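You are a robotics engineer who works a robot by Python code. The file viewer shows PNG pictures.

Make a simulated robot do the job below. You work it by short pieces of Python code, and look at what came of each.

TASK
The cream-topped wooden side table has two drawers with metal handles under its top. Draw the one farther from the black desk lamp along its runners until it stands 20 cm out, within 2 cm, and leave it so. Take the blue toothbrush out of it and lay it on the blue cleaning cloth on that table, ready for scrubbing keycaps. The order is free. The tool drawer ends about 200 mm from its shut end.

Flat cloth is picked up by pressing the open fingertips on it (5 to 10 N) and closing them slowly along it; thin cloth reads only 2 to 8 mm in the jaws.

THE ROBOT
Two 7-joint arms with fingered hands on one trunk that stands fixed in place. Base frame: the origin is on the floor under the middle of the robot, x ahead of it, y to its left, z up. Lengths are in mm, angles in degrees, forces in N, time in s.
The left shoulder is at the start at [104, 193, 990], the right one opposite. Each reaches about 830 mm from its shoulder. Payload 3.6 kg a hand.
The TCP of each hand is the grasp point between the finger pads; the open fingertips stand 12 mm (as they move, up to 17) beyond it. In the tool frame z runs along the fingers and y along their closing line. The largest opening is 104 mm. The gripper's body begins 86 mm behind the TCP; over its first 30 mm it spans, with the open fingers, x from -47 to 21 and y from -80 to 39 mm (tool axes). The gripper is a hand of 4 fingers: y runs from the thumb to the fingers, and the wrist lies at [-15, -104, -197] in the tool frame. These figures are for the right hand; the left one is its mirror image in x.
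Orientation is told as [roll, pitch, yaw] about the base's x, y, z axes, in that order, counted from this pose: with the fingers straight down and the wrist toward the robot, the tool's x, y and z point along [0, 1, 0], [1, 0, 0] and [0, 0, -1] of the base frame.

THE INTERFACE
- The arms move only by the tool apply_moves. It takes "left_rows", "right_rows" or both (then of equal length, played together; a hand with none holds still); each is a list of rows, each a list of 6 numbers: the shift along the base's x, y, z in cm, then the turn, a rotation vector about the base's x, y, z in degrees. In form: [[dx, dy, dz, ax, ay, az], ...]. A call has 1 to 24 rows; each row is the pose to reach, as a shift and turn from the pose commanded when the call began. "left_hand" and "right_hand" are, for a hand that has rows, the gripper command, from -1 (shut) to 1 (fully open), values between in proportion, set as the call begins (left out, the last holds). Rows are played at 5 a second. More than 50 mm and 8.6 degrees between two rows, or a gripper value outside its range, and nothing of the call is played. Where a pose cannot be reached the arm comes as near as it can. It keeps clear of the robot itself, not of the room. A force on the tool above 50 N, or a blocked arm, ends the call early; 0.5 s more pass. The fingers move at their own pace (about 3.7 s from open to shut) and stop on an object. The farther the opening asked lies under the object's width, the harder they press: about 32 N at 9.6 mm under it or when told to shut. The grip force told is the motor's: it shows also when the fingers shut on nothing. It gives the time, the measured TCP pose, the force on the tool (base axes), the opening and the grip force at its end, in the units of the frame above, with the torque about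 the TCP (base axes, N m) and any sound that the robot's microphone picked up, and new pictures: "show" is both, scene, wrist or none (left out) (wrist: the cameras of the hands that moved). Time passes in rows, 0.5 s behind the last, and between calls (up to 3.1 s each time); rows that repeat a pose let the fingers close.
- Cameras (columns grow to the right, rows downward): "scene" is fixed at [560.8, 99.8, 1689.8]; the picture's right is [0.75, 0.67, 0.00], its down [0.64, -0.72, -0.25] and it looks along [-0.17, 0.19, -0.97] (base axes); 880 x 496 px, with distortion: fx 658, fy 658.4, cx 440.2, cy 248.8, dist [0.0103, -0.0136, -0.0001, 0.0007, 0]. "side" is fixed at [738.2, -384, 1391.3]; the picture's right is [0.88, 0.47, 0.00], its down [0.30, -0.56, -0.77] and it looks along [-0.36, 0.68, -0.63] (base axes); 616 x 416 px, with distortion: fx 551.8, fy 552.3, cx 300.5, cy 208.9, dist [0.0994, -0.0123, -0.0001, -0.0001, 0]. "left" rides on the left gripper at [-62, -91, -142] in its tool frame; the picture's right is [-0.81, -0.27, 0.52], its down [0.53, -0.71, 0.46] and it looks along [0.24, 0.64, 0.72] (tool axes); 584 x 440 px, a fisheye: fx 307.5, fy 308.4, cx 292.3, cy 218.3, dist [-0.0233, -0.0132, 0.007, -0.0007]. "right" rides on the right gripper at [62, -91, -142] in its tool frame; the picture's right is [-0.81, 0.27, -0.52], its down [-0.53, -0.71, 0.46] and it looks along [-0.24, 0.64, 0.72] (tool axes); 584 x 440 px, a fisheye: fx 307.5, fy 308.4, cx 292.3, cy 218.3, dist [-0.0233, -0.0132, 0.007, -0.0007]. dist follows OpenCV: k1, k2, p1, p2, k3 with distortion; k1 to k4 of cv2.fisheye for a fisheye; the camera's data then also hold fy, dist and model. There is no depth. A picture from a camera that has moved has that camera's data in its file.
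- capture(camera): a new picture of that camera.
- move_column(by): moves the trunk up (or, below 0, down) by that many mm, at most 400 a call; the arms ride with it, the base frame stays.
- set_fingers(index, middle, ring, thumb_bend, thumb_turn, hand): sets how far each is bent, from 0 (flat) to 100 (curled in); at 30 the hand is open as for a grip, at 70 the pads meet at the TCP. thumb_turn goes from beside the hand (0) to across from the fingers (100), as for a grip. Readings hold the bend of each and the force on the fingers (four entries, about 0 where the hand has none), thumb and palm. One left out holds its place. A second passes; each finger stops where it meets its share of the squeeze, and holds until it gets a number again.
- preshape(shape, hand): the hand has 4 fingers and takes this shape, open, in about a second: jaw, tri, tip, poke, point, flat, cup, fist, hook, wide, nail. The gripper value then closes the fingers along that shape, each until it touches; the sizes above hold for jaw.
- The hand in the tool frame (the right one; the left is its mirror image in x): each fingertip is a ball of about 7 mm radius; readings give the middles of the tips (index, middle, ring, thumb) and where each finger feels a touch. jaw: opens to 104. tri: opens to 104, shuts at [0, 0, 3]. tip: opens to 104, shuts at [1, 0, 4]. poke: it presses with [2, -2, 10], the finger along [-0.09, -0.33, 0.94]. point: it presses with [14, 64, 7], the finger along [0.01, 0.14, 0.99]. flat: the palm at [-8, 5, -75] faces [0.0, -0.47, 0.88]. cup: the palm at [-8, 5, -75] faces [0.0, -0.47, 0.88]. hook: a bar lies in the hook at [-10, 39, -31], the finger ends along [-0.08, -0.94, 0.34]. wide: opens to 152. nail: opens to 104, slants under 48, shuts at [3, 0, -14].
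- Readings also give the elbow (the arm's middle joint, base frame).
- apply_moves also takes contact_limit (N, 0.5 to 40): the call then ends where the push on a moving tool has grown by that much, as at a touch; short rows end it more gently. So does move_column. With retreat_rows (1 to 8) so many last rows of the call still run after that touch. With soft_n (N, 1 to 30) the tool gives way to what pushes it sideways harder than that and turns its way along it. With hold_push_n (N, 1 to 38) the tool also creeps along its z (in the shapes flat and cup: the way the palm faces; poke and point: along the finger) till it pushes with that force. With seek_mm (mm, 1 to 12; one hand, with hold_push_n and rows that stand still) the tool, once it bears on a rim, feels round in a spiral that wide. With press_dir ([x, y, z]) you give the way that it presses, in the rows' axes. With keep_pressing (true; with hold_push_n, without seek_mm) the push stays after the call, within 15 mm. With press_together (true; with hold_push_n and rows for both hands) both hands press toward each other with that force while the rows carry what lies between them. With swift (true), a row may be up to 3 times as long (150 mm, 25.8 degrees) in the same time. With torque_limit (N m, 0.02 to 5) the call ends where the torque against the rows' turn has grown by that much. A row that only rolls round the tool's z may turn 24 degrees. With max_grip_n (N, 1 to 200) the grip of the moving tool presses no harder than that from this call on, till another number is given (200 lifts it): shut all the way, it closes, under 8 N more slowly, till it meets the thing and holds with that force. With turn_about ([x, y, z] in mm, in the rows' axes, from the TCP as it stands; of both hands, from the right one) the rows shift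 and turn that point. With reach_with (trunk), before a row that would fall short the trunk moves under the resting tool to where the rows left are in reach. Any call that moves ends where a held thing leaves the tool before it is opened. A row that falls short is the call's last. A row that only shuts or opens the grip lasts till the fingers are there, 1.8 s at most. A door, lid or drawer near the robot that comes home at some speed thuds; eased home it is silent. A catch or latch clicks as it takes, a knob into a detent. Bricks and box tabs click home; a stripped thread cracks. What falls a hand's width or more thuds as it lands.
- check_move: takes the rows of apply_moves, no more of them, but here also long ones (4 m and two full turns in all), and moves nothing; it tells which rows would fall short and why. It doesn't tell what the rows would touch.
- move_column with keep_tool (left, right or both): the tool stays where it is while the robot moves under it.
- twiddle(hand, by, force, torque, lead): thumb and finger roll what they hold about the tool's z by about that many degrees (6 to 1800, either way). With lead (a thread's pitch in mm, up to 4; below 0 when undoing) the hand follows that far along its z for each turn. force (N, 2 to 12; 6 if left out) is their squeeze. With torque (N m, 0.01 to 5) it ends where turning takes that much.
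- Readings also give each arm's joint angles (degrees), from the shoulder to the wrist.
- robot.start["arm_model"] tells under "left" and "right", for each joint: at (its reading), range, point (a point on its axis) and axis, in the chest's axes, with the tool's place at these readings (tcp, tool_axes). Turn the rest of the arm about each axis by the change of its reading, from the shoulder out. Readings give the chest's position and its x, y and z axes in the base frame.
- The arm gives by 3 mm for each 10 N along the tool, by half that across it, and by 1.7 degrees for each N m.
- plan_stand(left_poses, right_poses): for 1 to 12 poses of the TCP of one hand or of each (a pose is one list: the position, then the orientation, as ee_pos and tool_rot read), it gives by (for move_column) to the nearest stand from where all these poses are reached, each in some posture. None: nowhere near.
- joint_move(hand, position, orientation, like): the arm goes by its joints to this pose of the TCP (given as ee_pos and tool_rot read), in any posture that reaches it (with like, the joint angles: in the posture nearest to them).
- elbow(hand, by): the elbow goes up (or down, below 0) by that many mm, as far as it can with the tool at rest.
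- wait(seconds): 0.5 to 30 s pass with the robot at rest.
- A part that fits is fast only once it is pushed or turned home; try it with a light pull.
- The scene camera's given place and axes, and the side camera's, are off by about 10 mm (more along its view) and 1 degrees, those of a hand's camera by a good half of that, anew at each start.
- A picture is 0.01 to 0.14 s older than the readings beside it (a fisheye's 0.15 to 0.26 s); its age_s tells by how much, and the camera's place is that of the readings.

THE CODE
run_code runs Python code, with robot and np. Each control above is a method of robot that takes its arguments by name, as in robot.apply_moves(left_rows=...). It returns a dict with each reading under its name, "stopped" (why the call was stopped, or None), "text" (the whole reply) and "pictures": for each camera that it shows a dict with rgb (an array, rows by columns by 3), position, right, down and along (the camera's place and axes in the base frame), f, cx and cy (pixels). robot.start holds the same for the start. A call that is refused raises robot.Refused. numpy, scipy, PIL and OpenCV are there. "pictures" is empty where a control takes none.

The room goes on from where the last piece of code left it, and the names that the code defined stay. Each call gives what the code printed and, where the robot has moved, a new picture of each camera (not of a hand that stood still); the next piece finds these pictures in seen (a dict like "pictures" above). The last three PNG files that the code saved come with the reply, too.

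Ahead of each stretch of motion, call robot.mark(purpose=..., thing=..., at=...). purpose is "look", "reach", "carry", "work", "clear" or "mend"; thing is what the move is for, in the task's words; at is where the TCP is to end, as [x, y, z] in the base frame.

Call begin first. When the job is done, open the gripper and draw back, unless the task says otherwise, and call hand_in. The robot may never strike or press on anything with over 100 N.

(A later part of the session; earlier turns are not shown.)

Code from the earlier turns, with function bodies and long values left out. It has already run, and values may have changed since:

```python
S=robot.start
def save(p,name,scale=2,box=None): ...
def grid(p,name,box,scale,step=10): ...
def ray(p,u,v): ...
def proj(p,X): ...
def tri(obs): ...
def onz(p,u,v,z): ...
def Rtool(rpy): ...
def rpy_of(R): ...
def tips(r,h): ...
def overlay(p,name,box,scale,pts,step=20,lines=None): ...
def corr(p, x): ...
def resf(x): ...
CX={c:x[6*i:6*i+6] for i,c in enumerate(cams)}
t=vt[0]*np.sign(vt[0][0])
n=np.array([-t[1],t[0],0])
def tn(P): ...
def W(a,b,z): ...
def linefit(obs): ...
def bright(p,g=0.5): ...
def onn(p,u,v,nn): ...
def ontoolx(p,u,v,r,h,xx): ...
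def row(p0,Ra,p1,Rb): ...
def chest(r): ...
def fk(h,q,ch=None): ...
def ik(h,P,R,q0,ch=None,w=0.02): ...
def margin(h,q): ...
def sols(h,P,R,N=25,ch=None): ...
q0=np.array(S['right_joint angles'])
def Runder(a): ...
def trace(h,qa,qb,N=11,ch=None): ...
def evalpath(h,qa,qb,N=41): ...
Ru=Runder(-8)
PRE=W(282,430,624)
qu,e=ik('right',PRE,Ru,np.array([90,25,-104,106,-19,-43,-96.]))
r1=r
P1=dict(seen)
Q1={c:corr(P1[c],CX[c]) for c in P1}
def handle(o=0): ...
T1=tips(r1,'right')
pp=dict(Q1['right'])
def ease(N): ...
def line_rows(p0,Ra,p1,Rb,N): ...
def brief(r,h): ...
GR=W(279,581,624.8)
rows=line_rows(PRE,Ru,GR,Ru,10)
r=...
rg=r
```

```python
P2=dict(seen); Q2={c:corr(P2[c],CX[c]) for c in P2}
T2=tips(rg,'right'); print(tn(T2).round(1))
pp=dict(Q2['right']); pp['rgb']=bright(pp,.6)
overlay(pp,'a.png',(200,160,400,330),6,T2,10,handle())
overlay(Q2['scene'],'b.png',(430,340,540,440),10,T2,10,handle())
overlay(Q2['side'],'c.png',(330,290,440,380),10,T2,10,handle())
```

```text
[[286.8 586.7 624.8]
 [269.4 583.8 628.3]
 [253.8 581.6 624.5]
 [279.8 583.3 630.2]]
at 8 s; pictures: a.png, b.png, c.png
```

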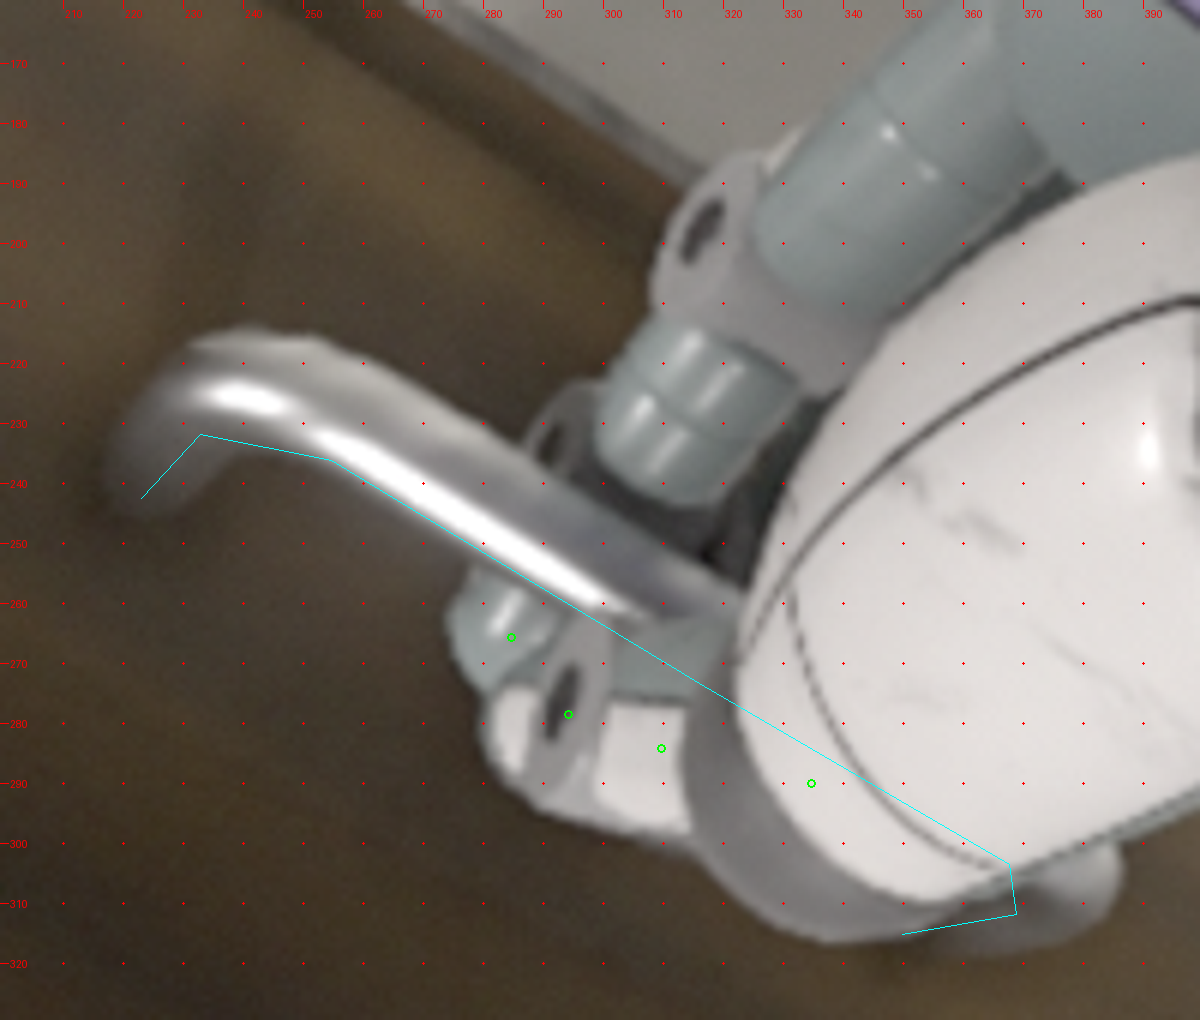

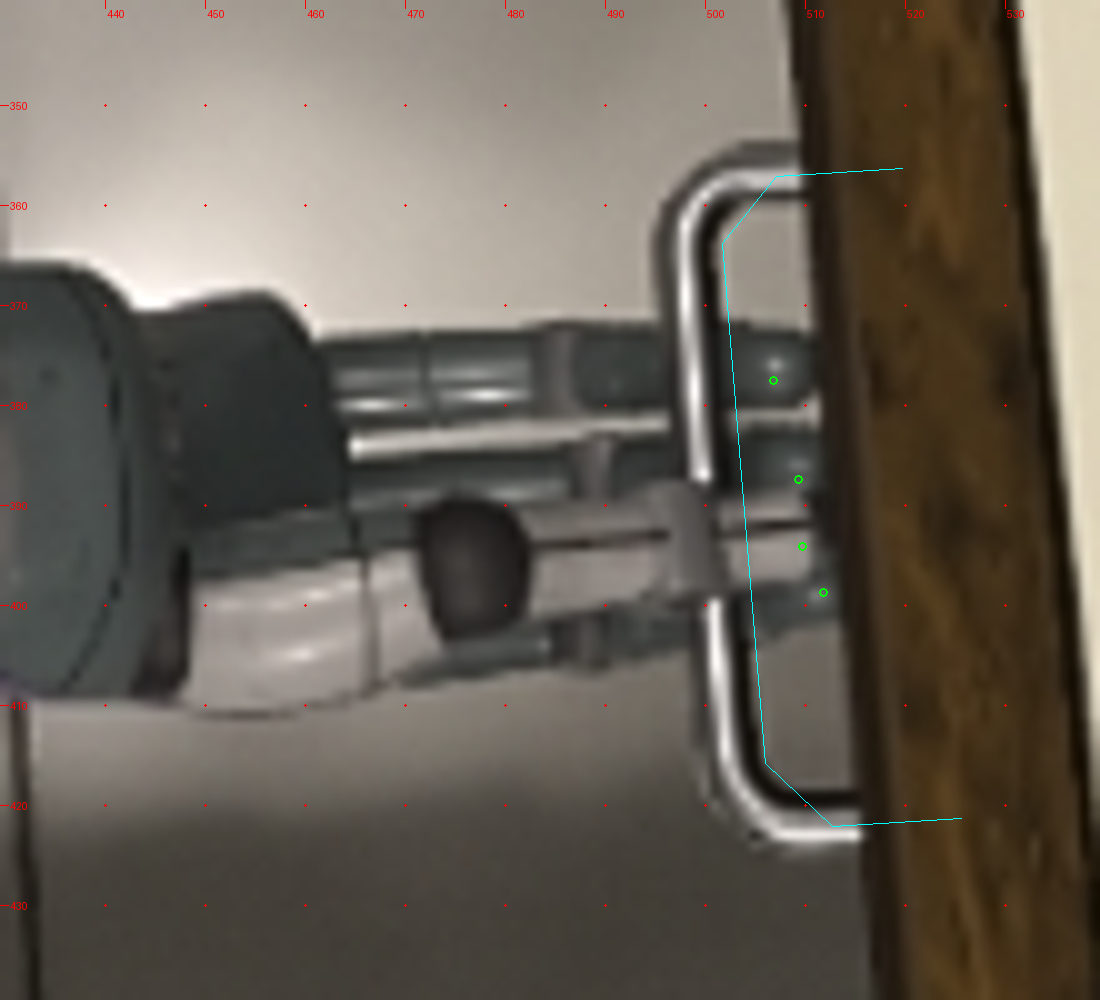

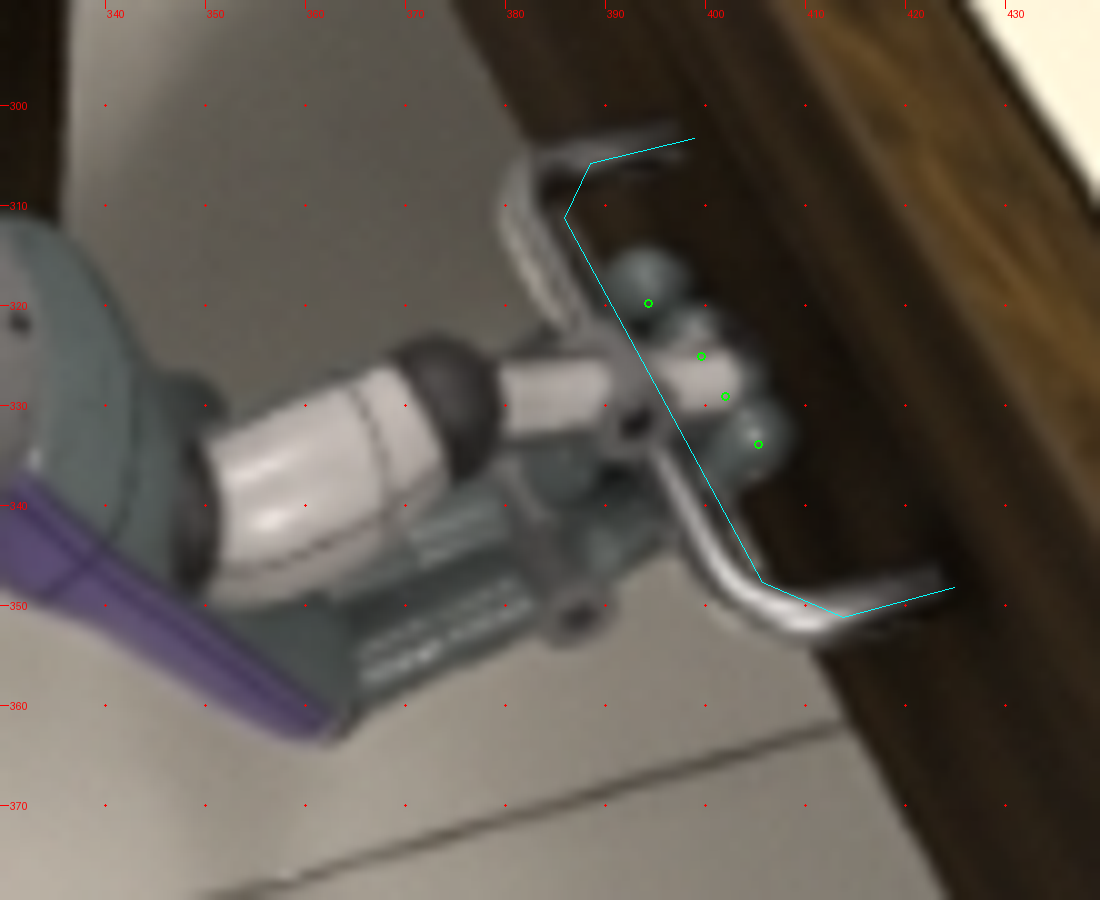

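```python
END=GR-191*n
robot.mark(purpose='work',thing='drawer farther from the black desk lamp',at=END.round().tolist())
r=robot.apply_moves(right_rows=line_rows(GR,Ru,END,Ru,18),soft_n=10)
brief(r,'right'); r3=r
```

```text
t 11.8 stopped None
 tn [281.4 391.8 628.5] rot [179.5, 81.9, 44.3] F(tn) [1.2 2.5 6.9] tq [-0.02, 0.03, -0.07] gap 0.0 grip 31.8
 ff [2.4, 0.0, 2.8, 0.0, 31.1, 0.1] tips [[6.1, 4.1, 3.4], [-12.3, -0.4, 1.0], [-28.0, 3.5, -0.8], [-0.7, -0.6, 0.7]] q [85.9, 31.9, -102.9, 112.9, -22.4, -45.9, -97.9] chest [87.5, 1.2, 1003.6]
  right_touch [[7.0, 7.9, -11.9], None, [-29.9, 5.8, -10.3], [0.3, -0.1, -3.5]]
  right joints allow a turn about the tool's z of [350.0, -140.0]
at 12 s; pictures: scene, right, side
```

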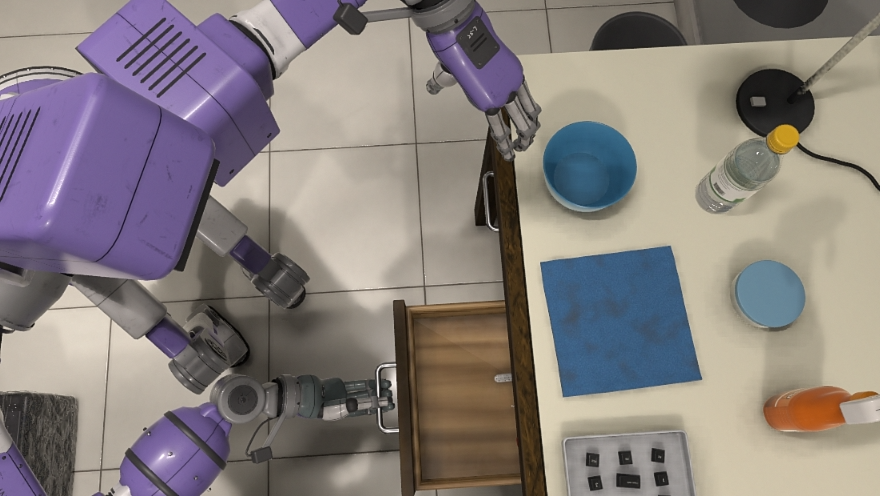

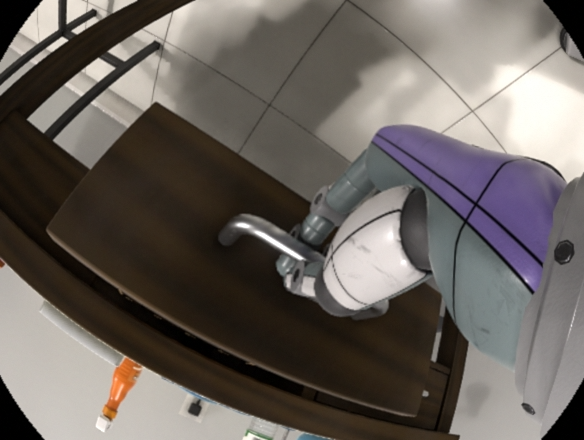

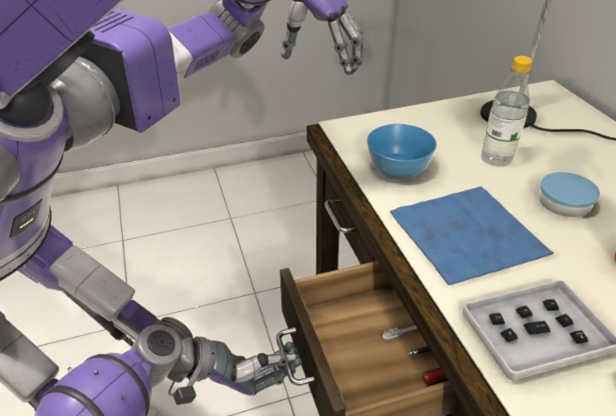

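```python
P3=dict(seen); P3['left']=robot.capture(camera='left')['pictures']['left']; Q3={c:corr(P3[c],CX[c]) for c in P3}
pp=dict(Q3['scene']); pp['rgb']=bright(pp,.7)
overlay(pp,'a.png',(365,290,545,496),6,None,10,handle(197))
pp=dict(Q3['side']); pp['rgb']=bright(pp,.7)
overlay(pp,'b.png',(265,250,475,416),7,None,10,handle(197))
pp=dict(Q3['left']); pp['rgb']=bright(pp,.7)
overlay(pp,'c.png',(360,110,560,290),7,None,10,handle(197))
```

```text
at 12 s; pictures: a.png, b.png, c.png
```

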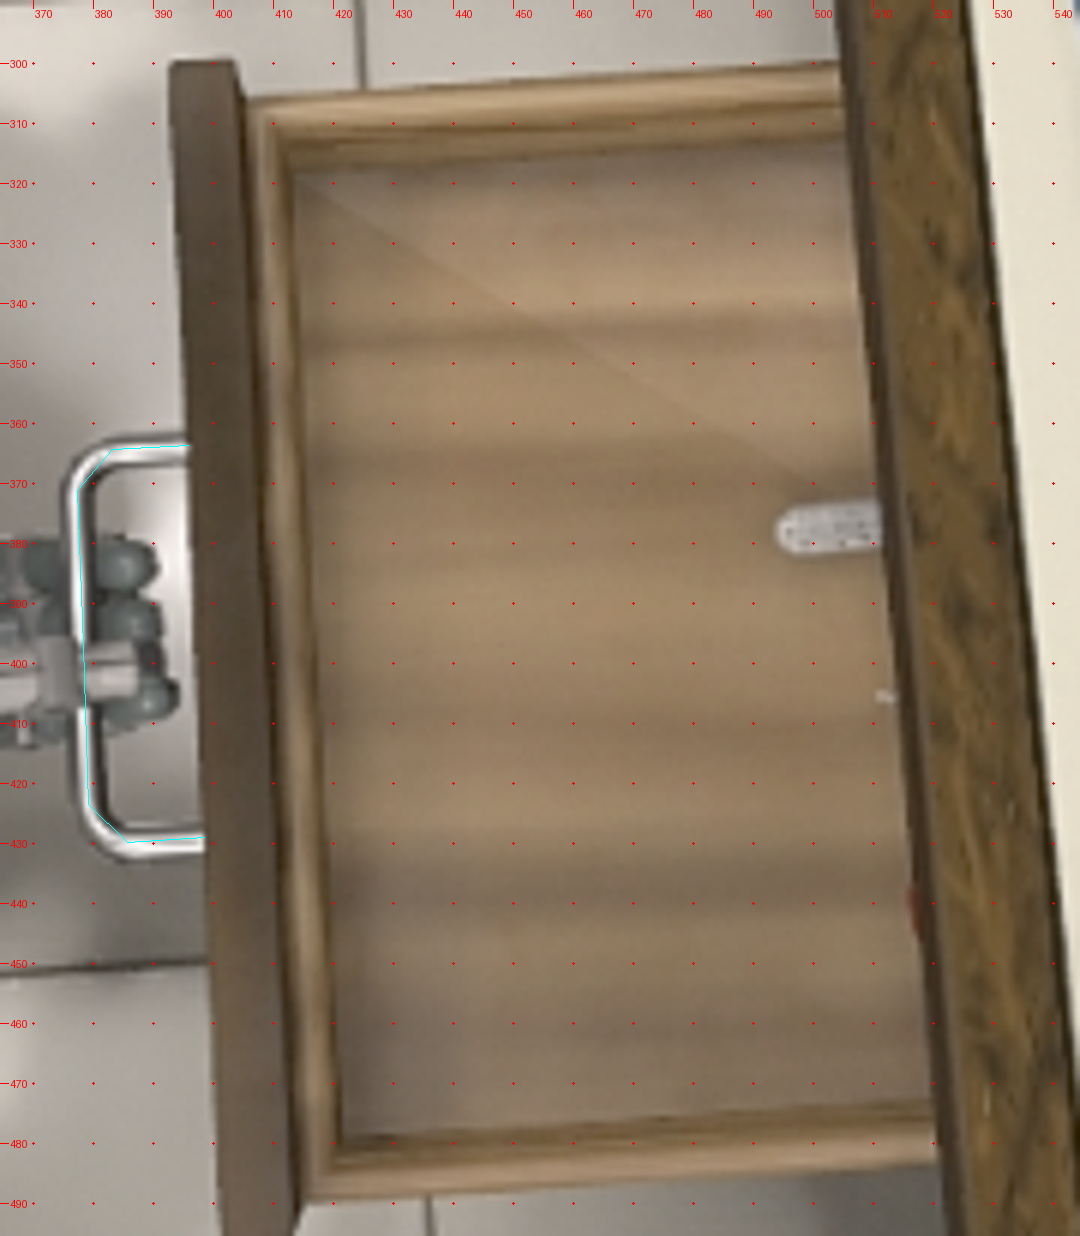

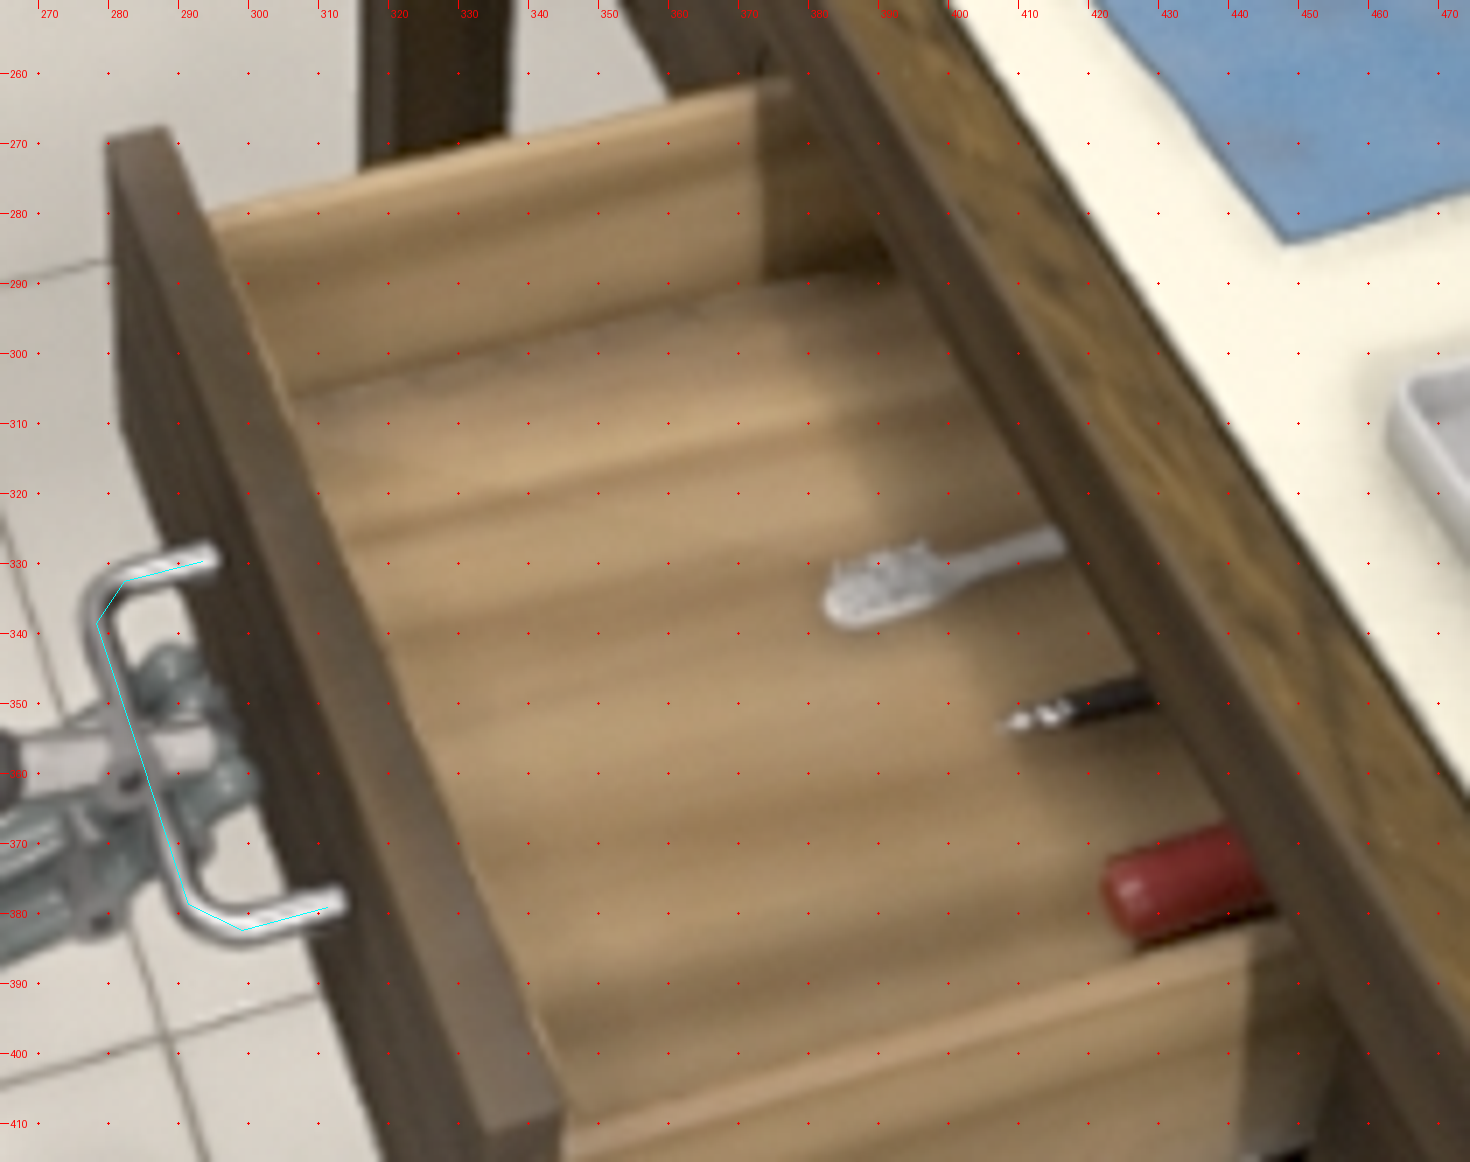

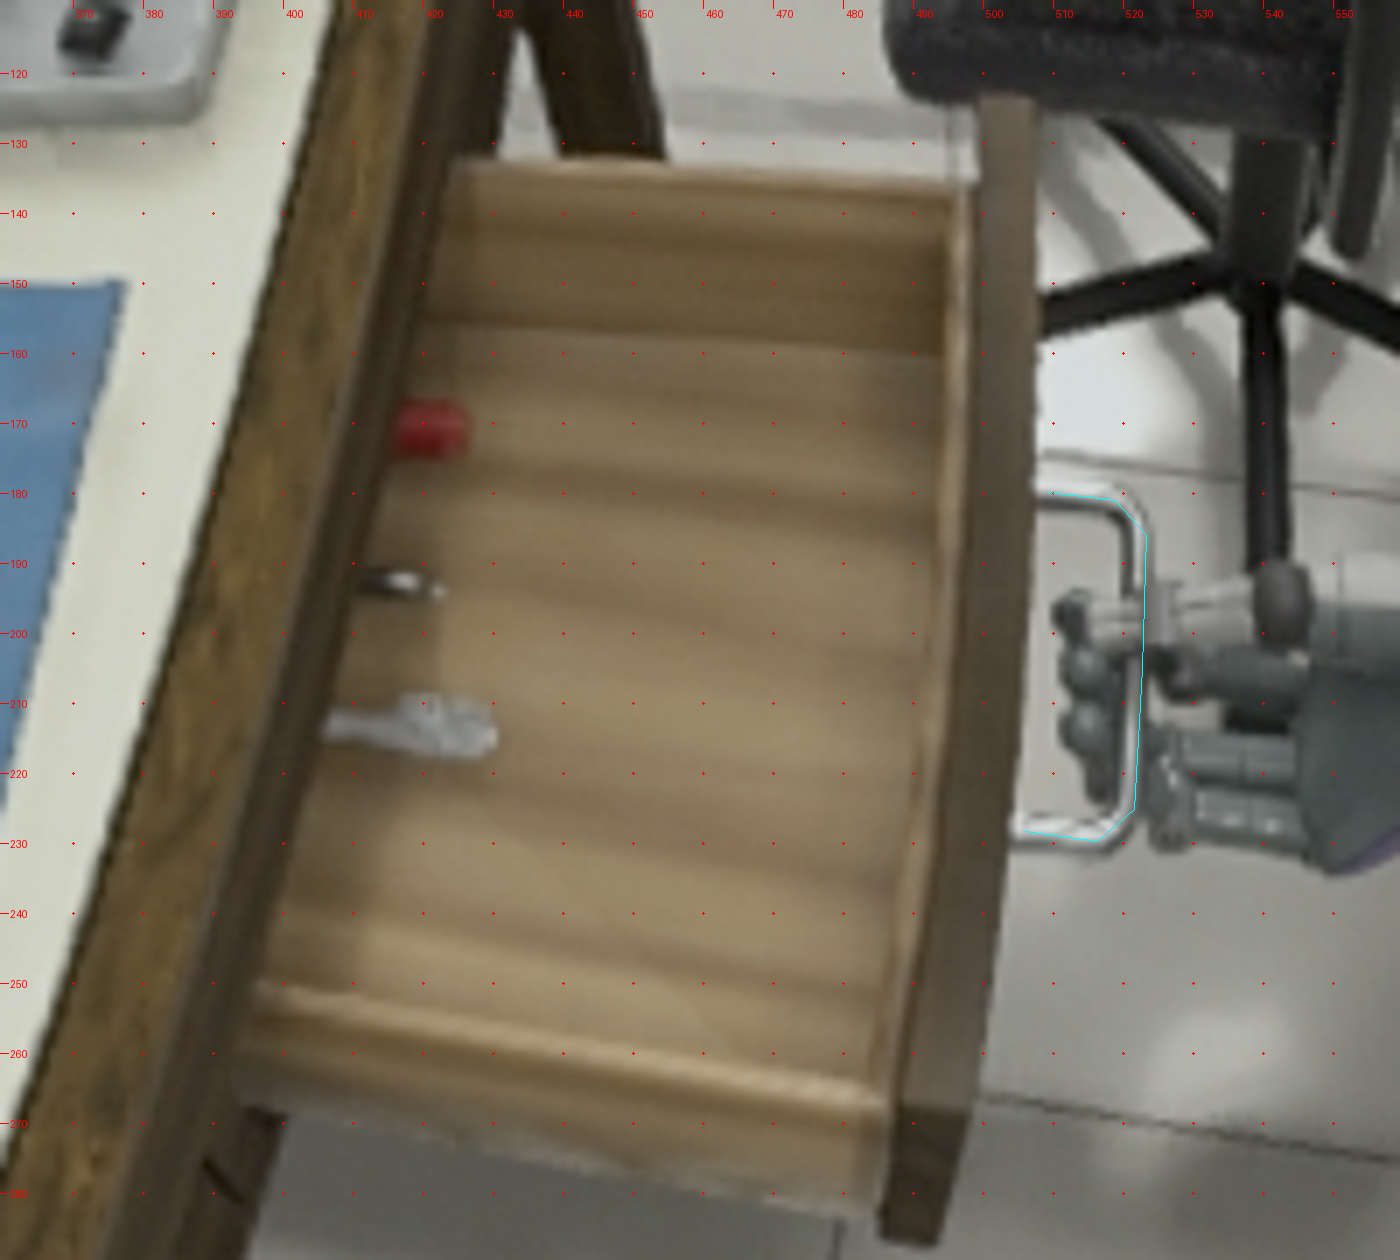

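```python
def T3(**k):
    X,res=tri([(Q3[c],*uv) for c,uv in k.items()]); return tn(X).round(1),res
print('head tip',T3(scene=(494,378),side=(382.5,337),left=(430.3,215)))
print('neck',T3(side=(405,330),left=(410,213.5)))
print('pen tip',T3(scene=(510.5,405.5),side=(407.5,353.3),left=(423,194)))
print('red',T3(scene=(516,441),side=(424.5,377.5),left=(426,171)))
print('front top L out',T3(scene=(392.7,299.7),side=(279.7,269.3)))
print('front top L in',T3(scene=(403.3,299.3),side=(288,267.5)))
print('front top R out',T3(side=(334,411),left=(507.5,123.5)))
print('wall top in corner',T3(scene=(410,312),left=(485.5,265.5)))
print('floor corner R',T3(scene=(421.5,479),left=(494,160.5)))
def ont(p,u,v,tt):
    o,d=ray(p,u,v); s=(tt-o@t)/(d@t); return tn(o+s*d).round(1)
for tt in (138,141,144):
    print(tt,'floorL side',ont(Q3['side'],340,298,tt),'scene',ont(Q3['scene'],460,315.5,tt),'topL side',ont(Q3['side'],340,271,tt))
for tt in (400,403,406):
    print(tt,'floorR left',ont(Q3['left'],460,157.5,tt),'scene',ont(Q3['scene'],470,476,tt),'top',ont(Q3['left'],460,135,tt))
print('table back',tn(onz(Q3['side'],553,80,733)),tn(onz(Q3['side'],307,126,733)))
END=GR-191*n
rows=[row(END,Ru,END-d*n,Ru) for d in (40,80,120,160,200)]
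print(robot.check_move(right_rows=rows)['text'])
q=np.array(r3['right_joint angles'])
for d in (40,80,120,160,200):
    q,e=ik('right',END-d*n,Ru,q); print(d,q.round(),round(e,1),fk('right',q)[2][[3,5]].round().tolist())
```

```text
head tip (array([250.5, 566. , 579.8]), [[0.3, 0.0], [0.7, -0.3], [0.9, 0.3]])
neck (array([248.3, 610.7, 580. ]), [[0.7, -0.3], [0.6, 0.2]])
pen tip (array([296. , 590.6, 582.6]), [[1.4, 0.0], [-0.2, -0.3], [1.0, 0.1]])
red (array([350.8, 593.6, 588.6]), [[1.2, -0.3], [-0.4, 0.0], [0.6, -0.1]])
front top L out (array([129.7, 410.4, 680.5]), [[0.1, 0.0], [-0.1, -0.0]])
front top L in (array([129.8, 426.3, 680.2]), [[-0.2, -0.1], [0.2, 0.0]])
front top R out (array([413.6, 412. , 680.1]), [[0.2, -0.0], [0.1, 0.0]])
wall top in corner (array([143.7, 435.2, 642.4]), [[0.3, -0.0], [0.2, 0.0]])
floor corner R (array([399.8, 440.9, 577.7]), [[1.7, -0.3], [1.1, -0.0]])
138 floorL side [138.  525.5 573.7] scene [138.  518.3 543.5] topL side [138.  522.9 649.2]
141 floorL side [141.  524.2 577.4] scene [141.  517.4 562. ] topL side [141.  521.6 652.5]
144 floorL side [144.  523.  581.1] scene [144.  516.6 580.5] topL side [144.  520.4 655.9]
400 floorR left [400.  523.6 578.4] scene [400.  515.1 579.8] top [400.  515.  653.5]
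403 floorR left [403.  524.3 574.5] scene [403.  516.9 537.5] top [403.  515.7 650.1]
406 floorR left [406.  525.  570.6] scene [406.  518.8 495.2] top [406.  516.3 646.7]
table back [-248.12680595 1221.41538127  733.        ] [-237.28805595  576.94176737  733.        ]
every row is in reach
right fingertips at the last pose, as now bent (base frame): [[338.0, -66.0, 622.0], [324.0, -55.0, 625.0], [312.0, -45.0, 622.0], [332.0, -63.0, 626.0]]
40 [  83.   38. -104.  118.  -28.  -46.  -97.] 0.0 [[283.0, -361.0, 798.0], [286.0, -88.0, 701.0]]
80 [  80.   44. -106.  123.  -33.  -47.  -96.] 0.0 [[259.0, -388.0, 802.0], [257.0, -116.0, 701.0]]
120 [  77.   50. -107.  127.  -40.  -46.  -94.] 0.0 [[234.0, -412.0, 811.0], [229.0, -145.0, 701.0]]
160 [  73.   56. -108.  130.  -48.  -45.  -90.] 0.0 [[208.0, -435.0, 824.0], [201.0, -173.0, 701.0]]
200 [  70.   62. -110.  132.  -58.  -44.  -86.] 0.0 [[183.0, -455.0, 840.0], [172.0, -201.0, 701.0]]
at 12 s; pictures: scene, side
```

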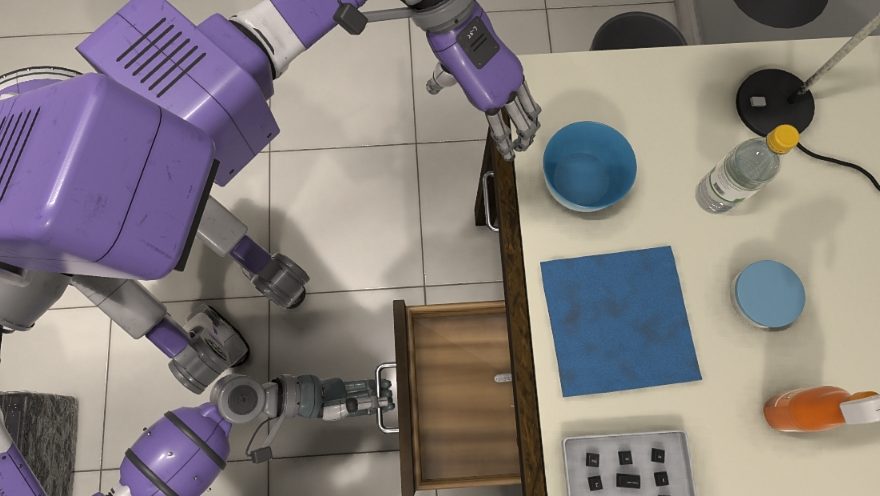

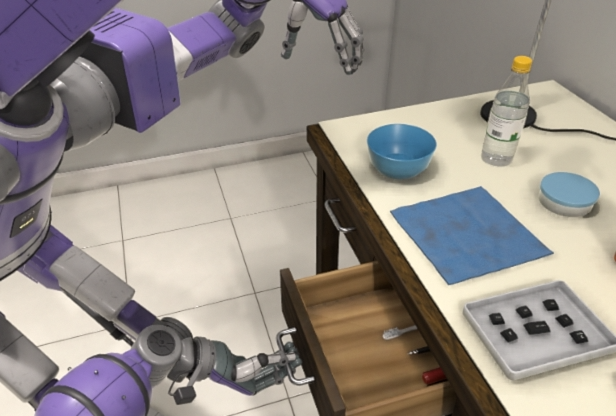

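```python
END2=END-160*n
robot.mark(purpose='work',thing='drawer farther from the black desk lamp',at=END2.round().tolist())
rows=[list(-n*16*(i+1)/20)+[0,0,0] for i in range(20)]
r=robot.apply_moves(right_rows=rows,contact_limit=8)
brief(r,'right'); r4=r
```

```text
t 17.0 stopped stopped in row 15 (right hand): the force on the tool changed by as much as was asked; the commanded pose now lies on the row's line, as far along as the tool got
 tn [280.3 289.7 631.4] rot [179.0, 81.5, 43.7] F(tn) [-0.6  4.1  3.2] tq [0.03, 0.06, -0.02] gap 0.0 grip 32.0
 ff [7.3, 0.1, 2.2, 0.0, 28.9, 0.0] tips [[6.7, 5.0, 2.9], [-12.3, -0.4, 1.0], [-27.2, 2.7, -0.6], [-0.4, 1.5, 0.5]] q [77.5, 47.3, -104.9, 126.4, -36.5, -46.7, -95.8] chest [87.8, 1.4, 1003.6]
  right_touch [[7.6, 9.4, -13.2], None, [-28.3, 8.6, -11.5], [0.1, 2.1, -3.5]]
  right joints allow a turn about the tool's z of [360.0, -130.0]
  stopped in row 15 (right hand) the force on the tool changed by as much as was asked; the commanded pose now lies on the row's line, as far along as the tool got
at 17 s; pictures: scene, right, side
```

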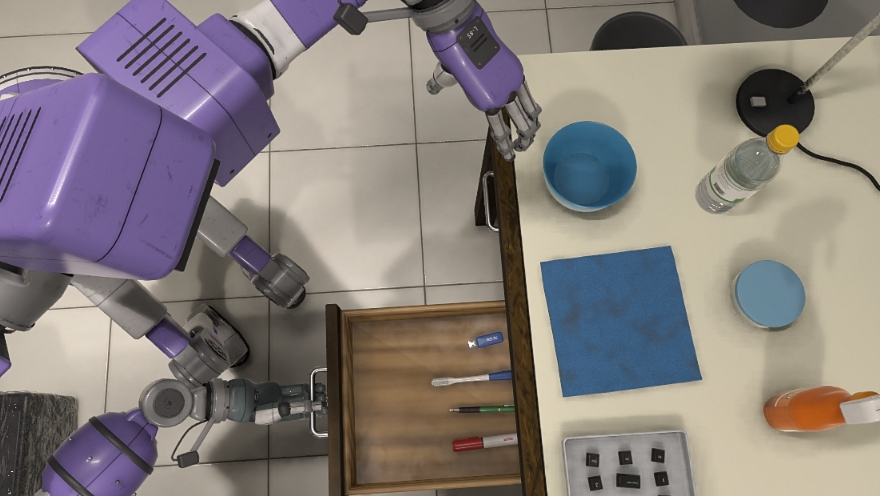

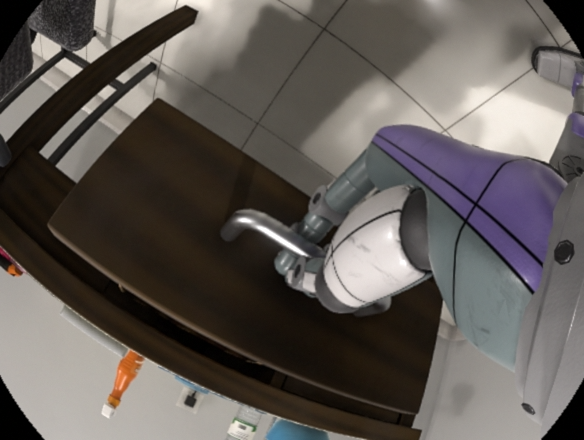

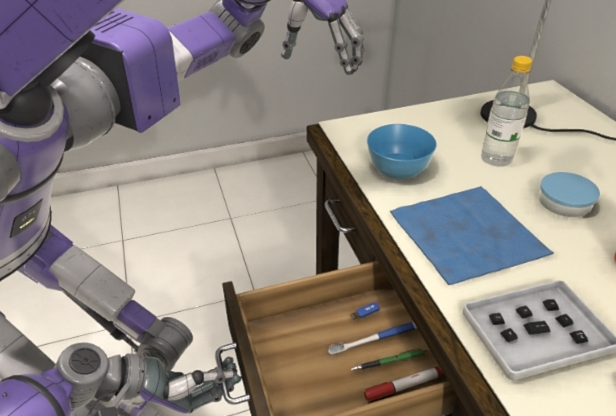

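```python
P4=dict(seen); P4['left']=robot.capture(camera='left')['pictures']['left']; Q4={c:corr(P4[c],CX[c]) for c in P4}
pp=dict(Q4['scene']); pp['rgb']=bright(pp,.7)
overlay(pp,'a.png',(415,320,535,460),10,None,10)
pp=dict(Q4['side']); pp['rgb']=bright(pp,.7)
overlay(pp,'b.png',(315,290,455,410),10,None,10)
pp=dict(Q4['left']); pp['rgb']=bright(pp,.7)
overlay(pp,'c.png',(385,150,505,270),10,None,10)
print(r4['text'])
```

```text
clock: 17.0
left_ee_pos: [364.4, 381.8, 995.9]
left_tool_rot: [0.0, 0.0, 0.1]
left_force: [0.0, -0.3, 0.5]
left_ft_torque: [0.0, 0.01, -0.01]
left_finger_gap: 103.8
left_grasp_force: 0.0
left_shape: jaw
left_bend: [30.0, 30.0, 30.0, 30.0, 97.0]
left_finger forces: [0.1, 0.0, 0.0, 0.1, 0.0, 0.0]
left_fingertips: [[-6.0, 57.4, 3.2], [10.7, 58.8, 3.7], [28.0, 59.6, 0.0], [0.0, -58.9, 2.2]]
left_joint angles: [35.5, 80.7, 58.6, 125.7, 95.0, -109.0, 29.4]
left_elbow: [116.1, 503.8, 965.1]
right_ee_pos: [403.1, 5.8, 631.4]
right_tool_rot: [179.0, 81.5, 43.7]
right_force: [2.5, 3.3, 3.2]
right_ft_torque: [0.03, 0.06, -0.02]
right_finger_gap: 0.0
right_grasp_force: 32.0
right_shape: jaw
right_bend: [71.0, 72.0, 72.0, 75.0, 100.0]
right_finger forces: [7.3, 0.1, 2.2, 0.0, 28.9, 0.0]
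right_fingertips: [[6.7, 5.0, 2.9], [-12.3, -0.4, 1.0], [-27.2, 2.7, -0.6], [-0.4, 1.5, 0.5]]
right_touch: [[7.6, 9.4, -13.2], -, [-28.3, 8.6, -11.5], [0.1, 2.1, -3.5]]
right_joint angles: [77.5, 47.3, -104.9, 126.4, -36.5, -46.7, -95.8]
right_elbow: [243.6, -402.5, 804.0]
right joints allow a turn about the tool's z of: [360.0, -130.0]
trunk travel left (down, up): [-219.0, 317.0]
chest position: [87.8, 1.4, 1003.6]
chest axes: [[0.7835, -0.0001, -0.6213], [0.0, 1.0, -0.0002], [0.6213, 0.0002, 0.7835]]
stopped in row 15 (right hand): the force on the tool changed by as much as was asked; the commanded pose now lies on the row's line, as far along as the tool got
at 17 s; pictures: a.png, b.png, c.png
```

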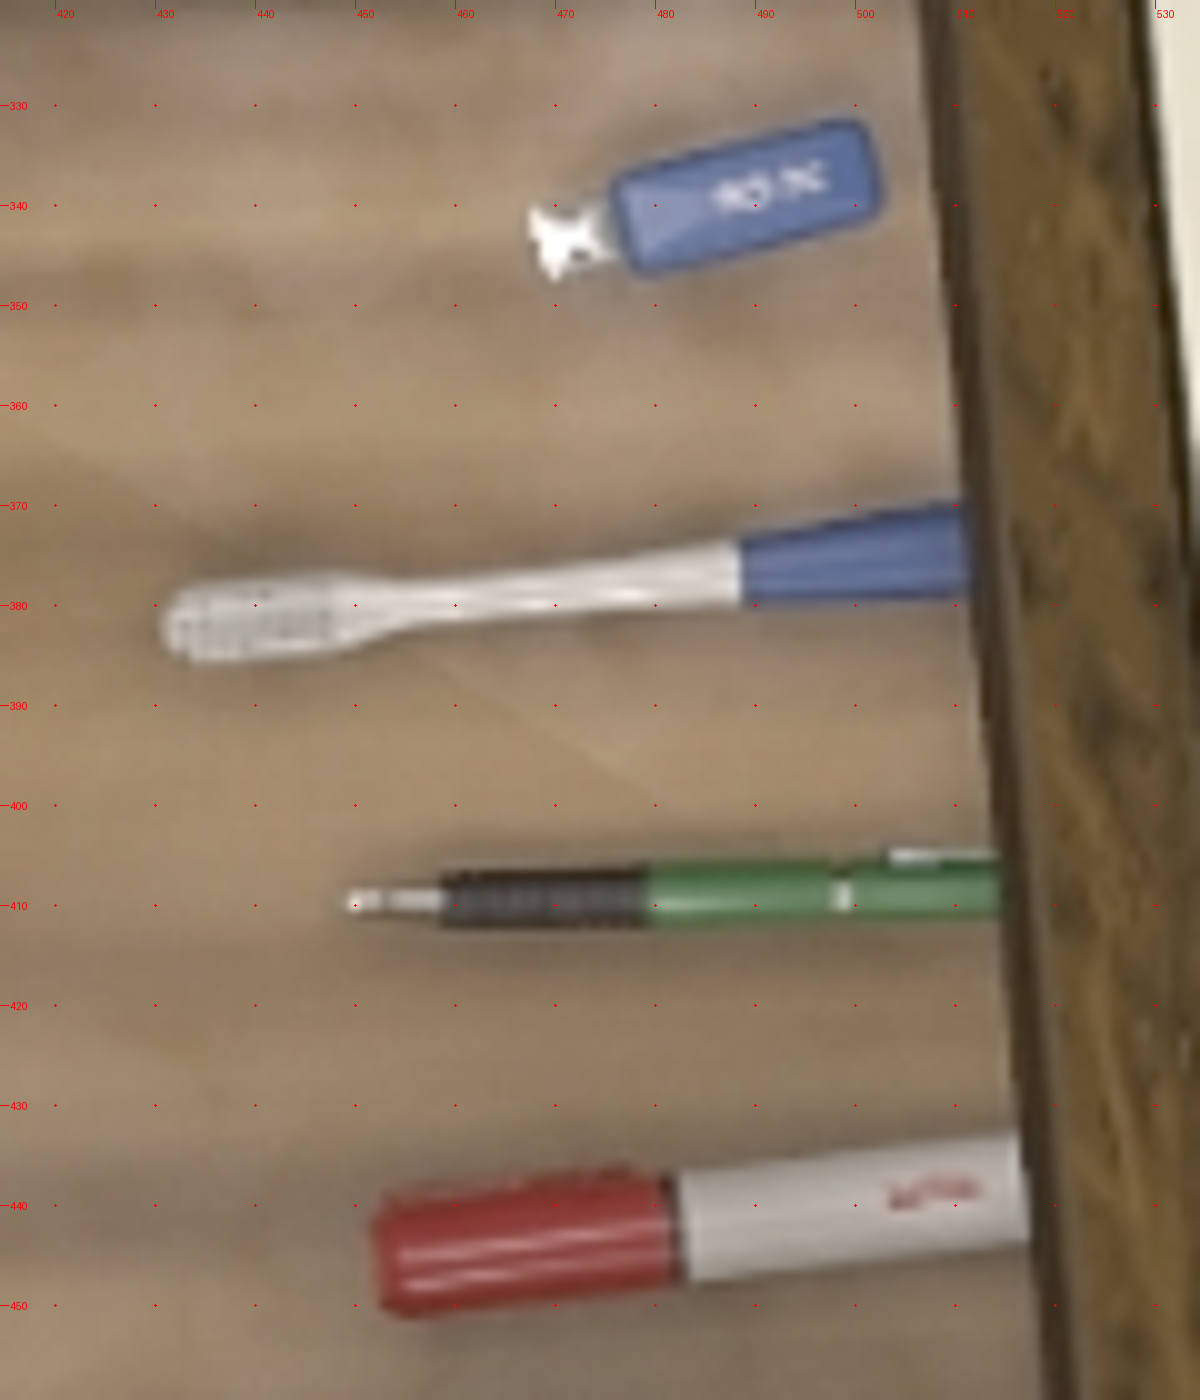

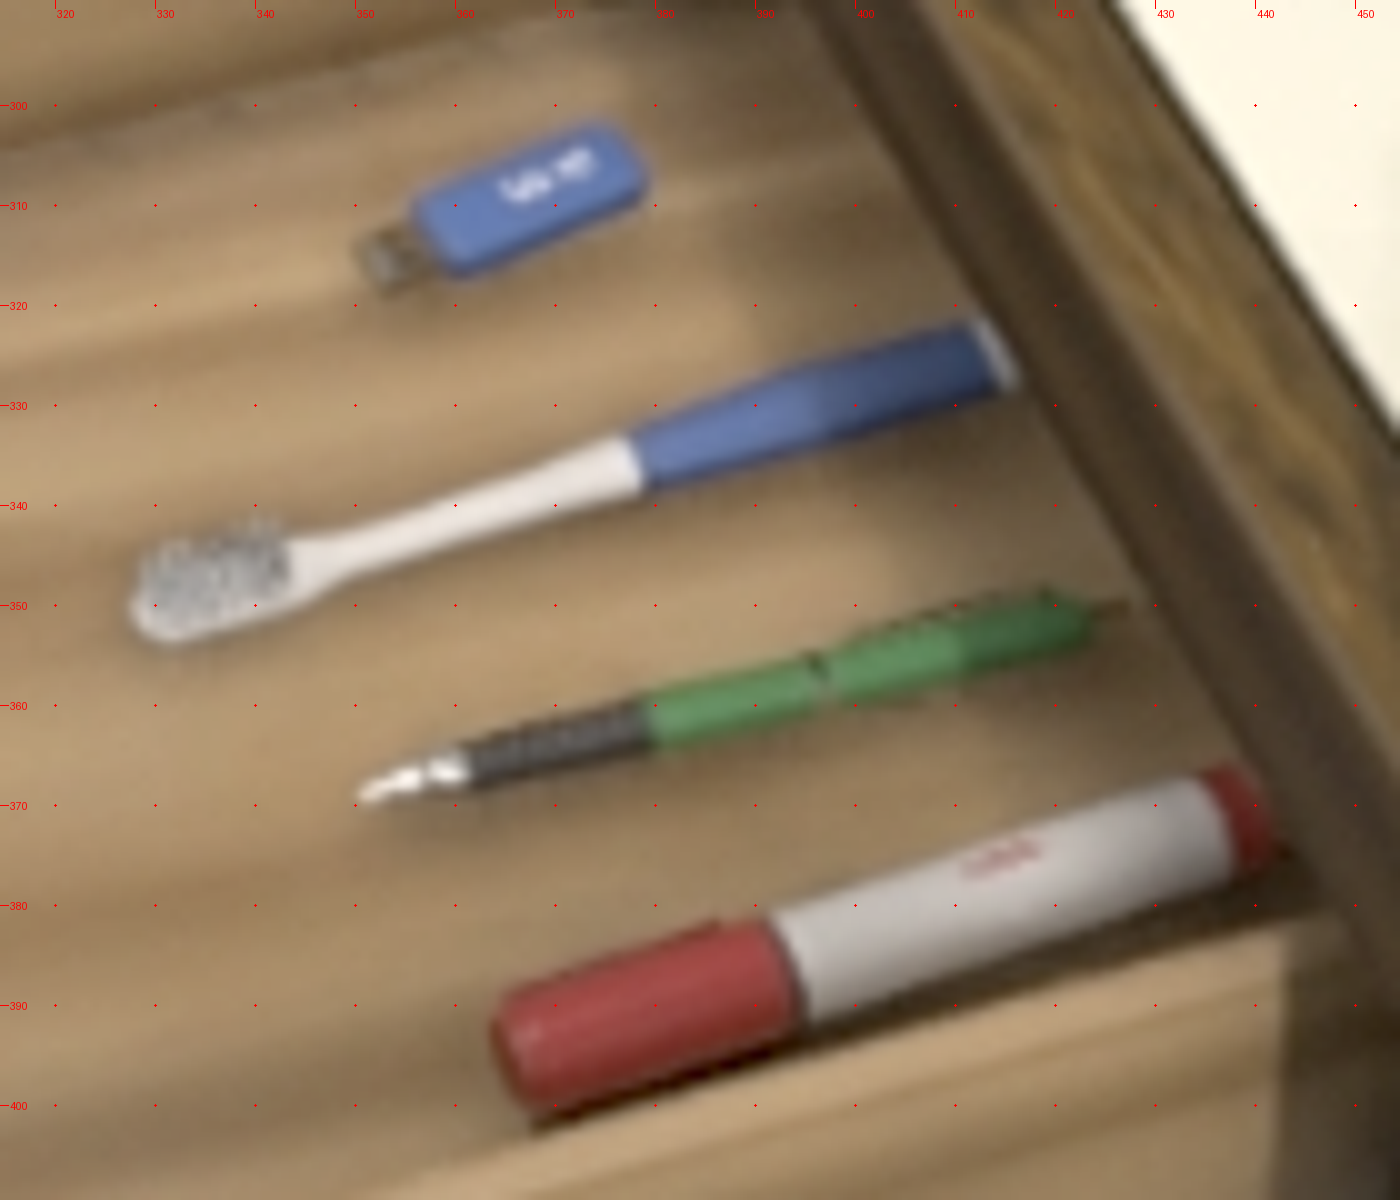

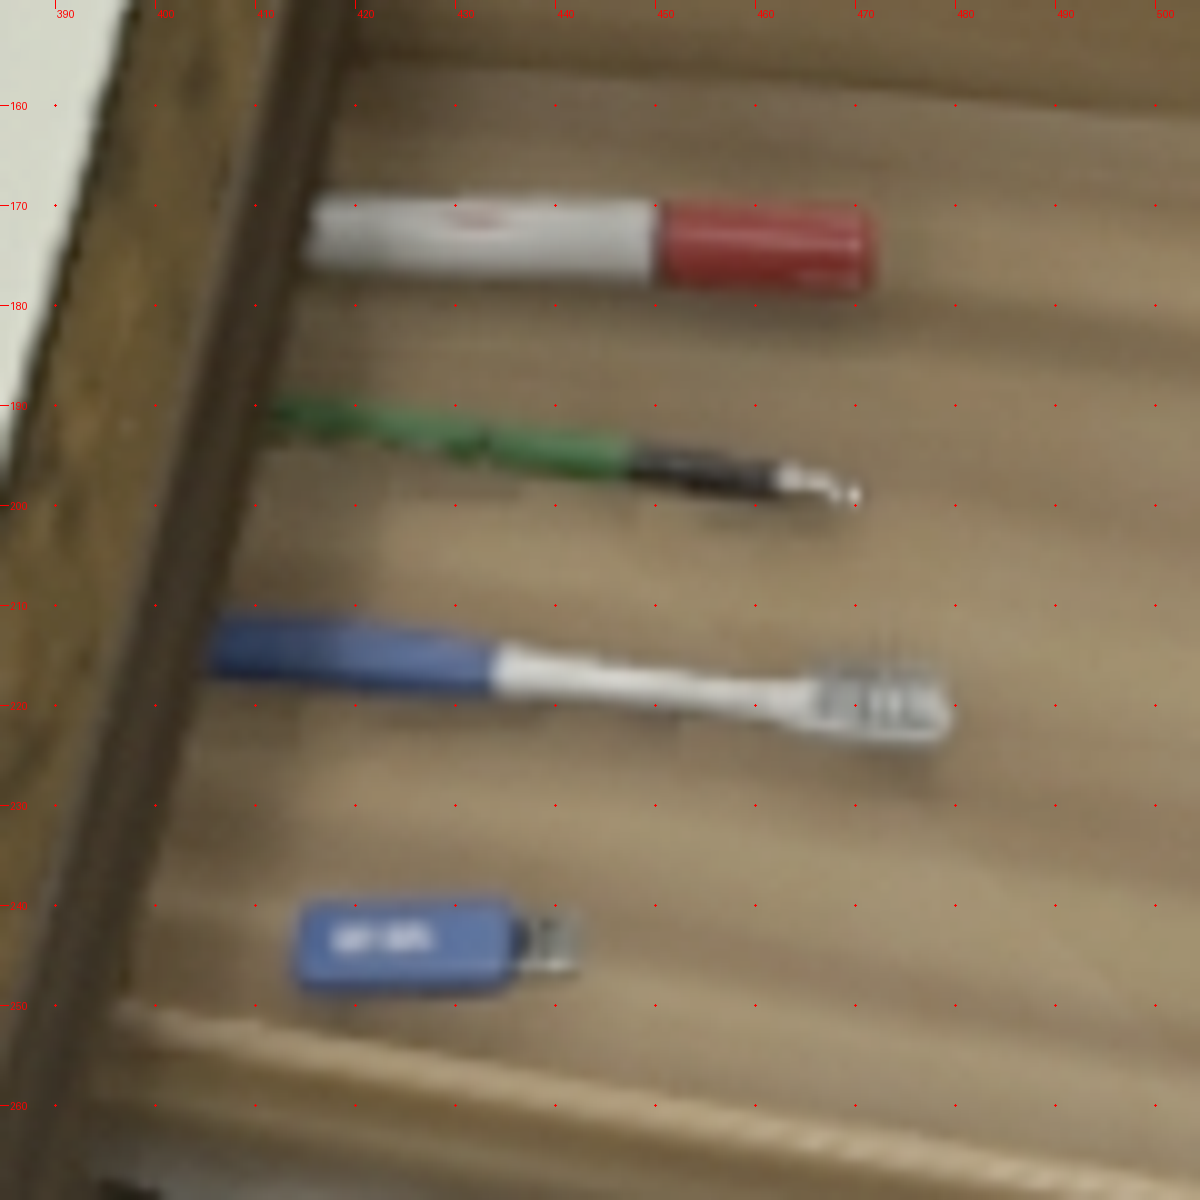

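```python
def TQ(Q,**k):
    X,res=tri([(Q[c],*uv) for c,uv in k.items()]); return tn(X).round(1),res
print('head tip',TQ(Q4,scene=(430.5,382.3),side=(327.7,351.3),left=(479.7,221.7)))
print('blue start',TQ(Q4,scene=(488.5,376.7),side=(378,335.7),left=(433.8,216.5)))
print('pen green start',TQ(Q4,scene=(479,409),side=(379.3,361.7),left=(447.5,195.3)))
print('pen black start',TQ(Q4,scene=(458.7,409.5),side=(361.3,366.3),left=(462,197.3)))
print('usb ctr',TQ(Q4,scene=(489.3,339.3),side=(367.5,309.3),left=(425,244.3)))
print('marker cap',TQ(Q4,scene=(482,442.3),side=(393,386.3),left=(450,173.7)))
for nm,c,uv in [('blue end','side',(413,324.7)),('w1','scene',(488.5,373.5)),('w2','scene',(488.7,380)),('w3','scene',(510,369.5)),('w4','scene',(511,379.3)),('n1','scene',(470,375.9)),('n2','scene',(470,381)),('usb1','scene',(479,347.3)),('usb2','scene',(502.5,341.3)),('usb3','scene',(469,347.5)),('pen','scene',(490,405.5)),('pen2','scene',(510,404.3))]:
    print(nm,tn(onz(Q4[c],*uv,583)).round(1))
```

```text
head tip (array([250.5, 461.7, 579.1]), [[0.5, -0.4], [0.3, 0.1], [0.7, -0.1]])
blue start (array([247.4, 557.7, 582.2]), [[0.8, -0.4], [0.3, -0.1], [0.9, 0.0]])
pen green start (array([298.2, 537.8, 583. ]), [[0.6, -0.1], [0.2, -0.1], [0.6, 0.1]])
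pen black start (array([297.3, 505.4, 582.5]), [[0.9, 0.0], [0.2, -0.2], [0.8, 0.1]])
usb ctr (array([186.4, 563.1, 582.3]), [[0.3, -0.4], [0.5, -0.0], [0.7, -0.0]])
marker cap (array([349.7, 539. , 586.2]), [[0.9, -0.3], [0.0, 0.0], [0.7, -0.1]])
blue end [243.9 626.9 583. ]
w1 [242.8 556.7 583. ]
w2 [253.3 556.2 583. ]
w3 [238.5 592.5 583. ]
w4 [254.3 592.8 583. ]
n1 [244.9 526.1 583. ]
n2 [253.1 525.5 583. ]
usb1 [199.3 544.4 583. ]
usb2 [191.7 584.1 583. ]
usb3 [198.6 527.8 583. ]
pen [293.9 555.1 583. ]
pen2 [293.9 587.6 583. ]
at 17 s; pictures: none, as the robot has not moved
```

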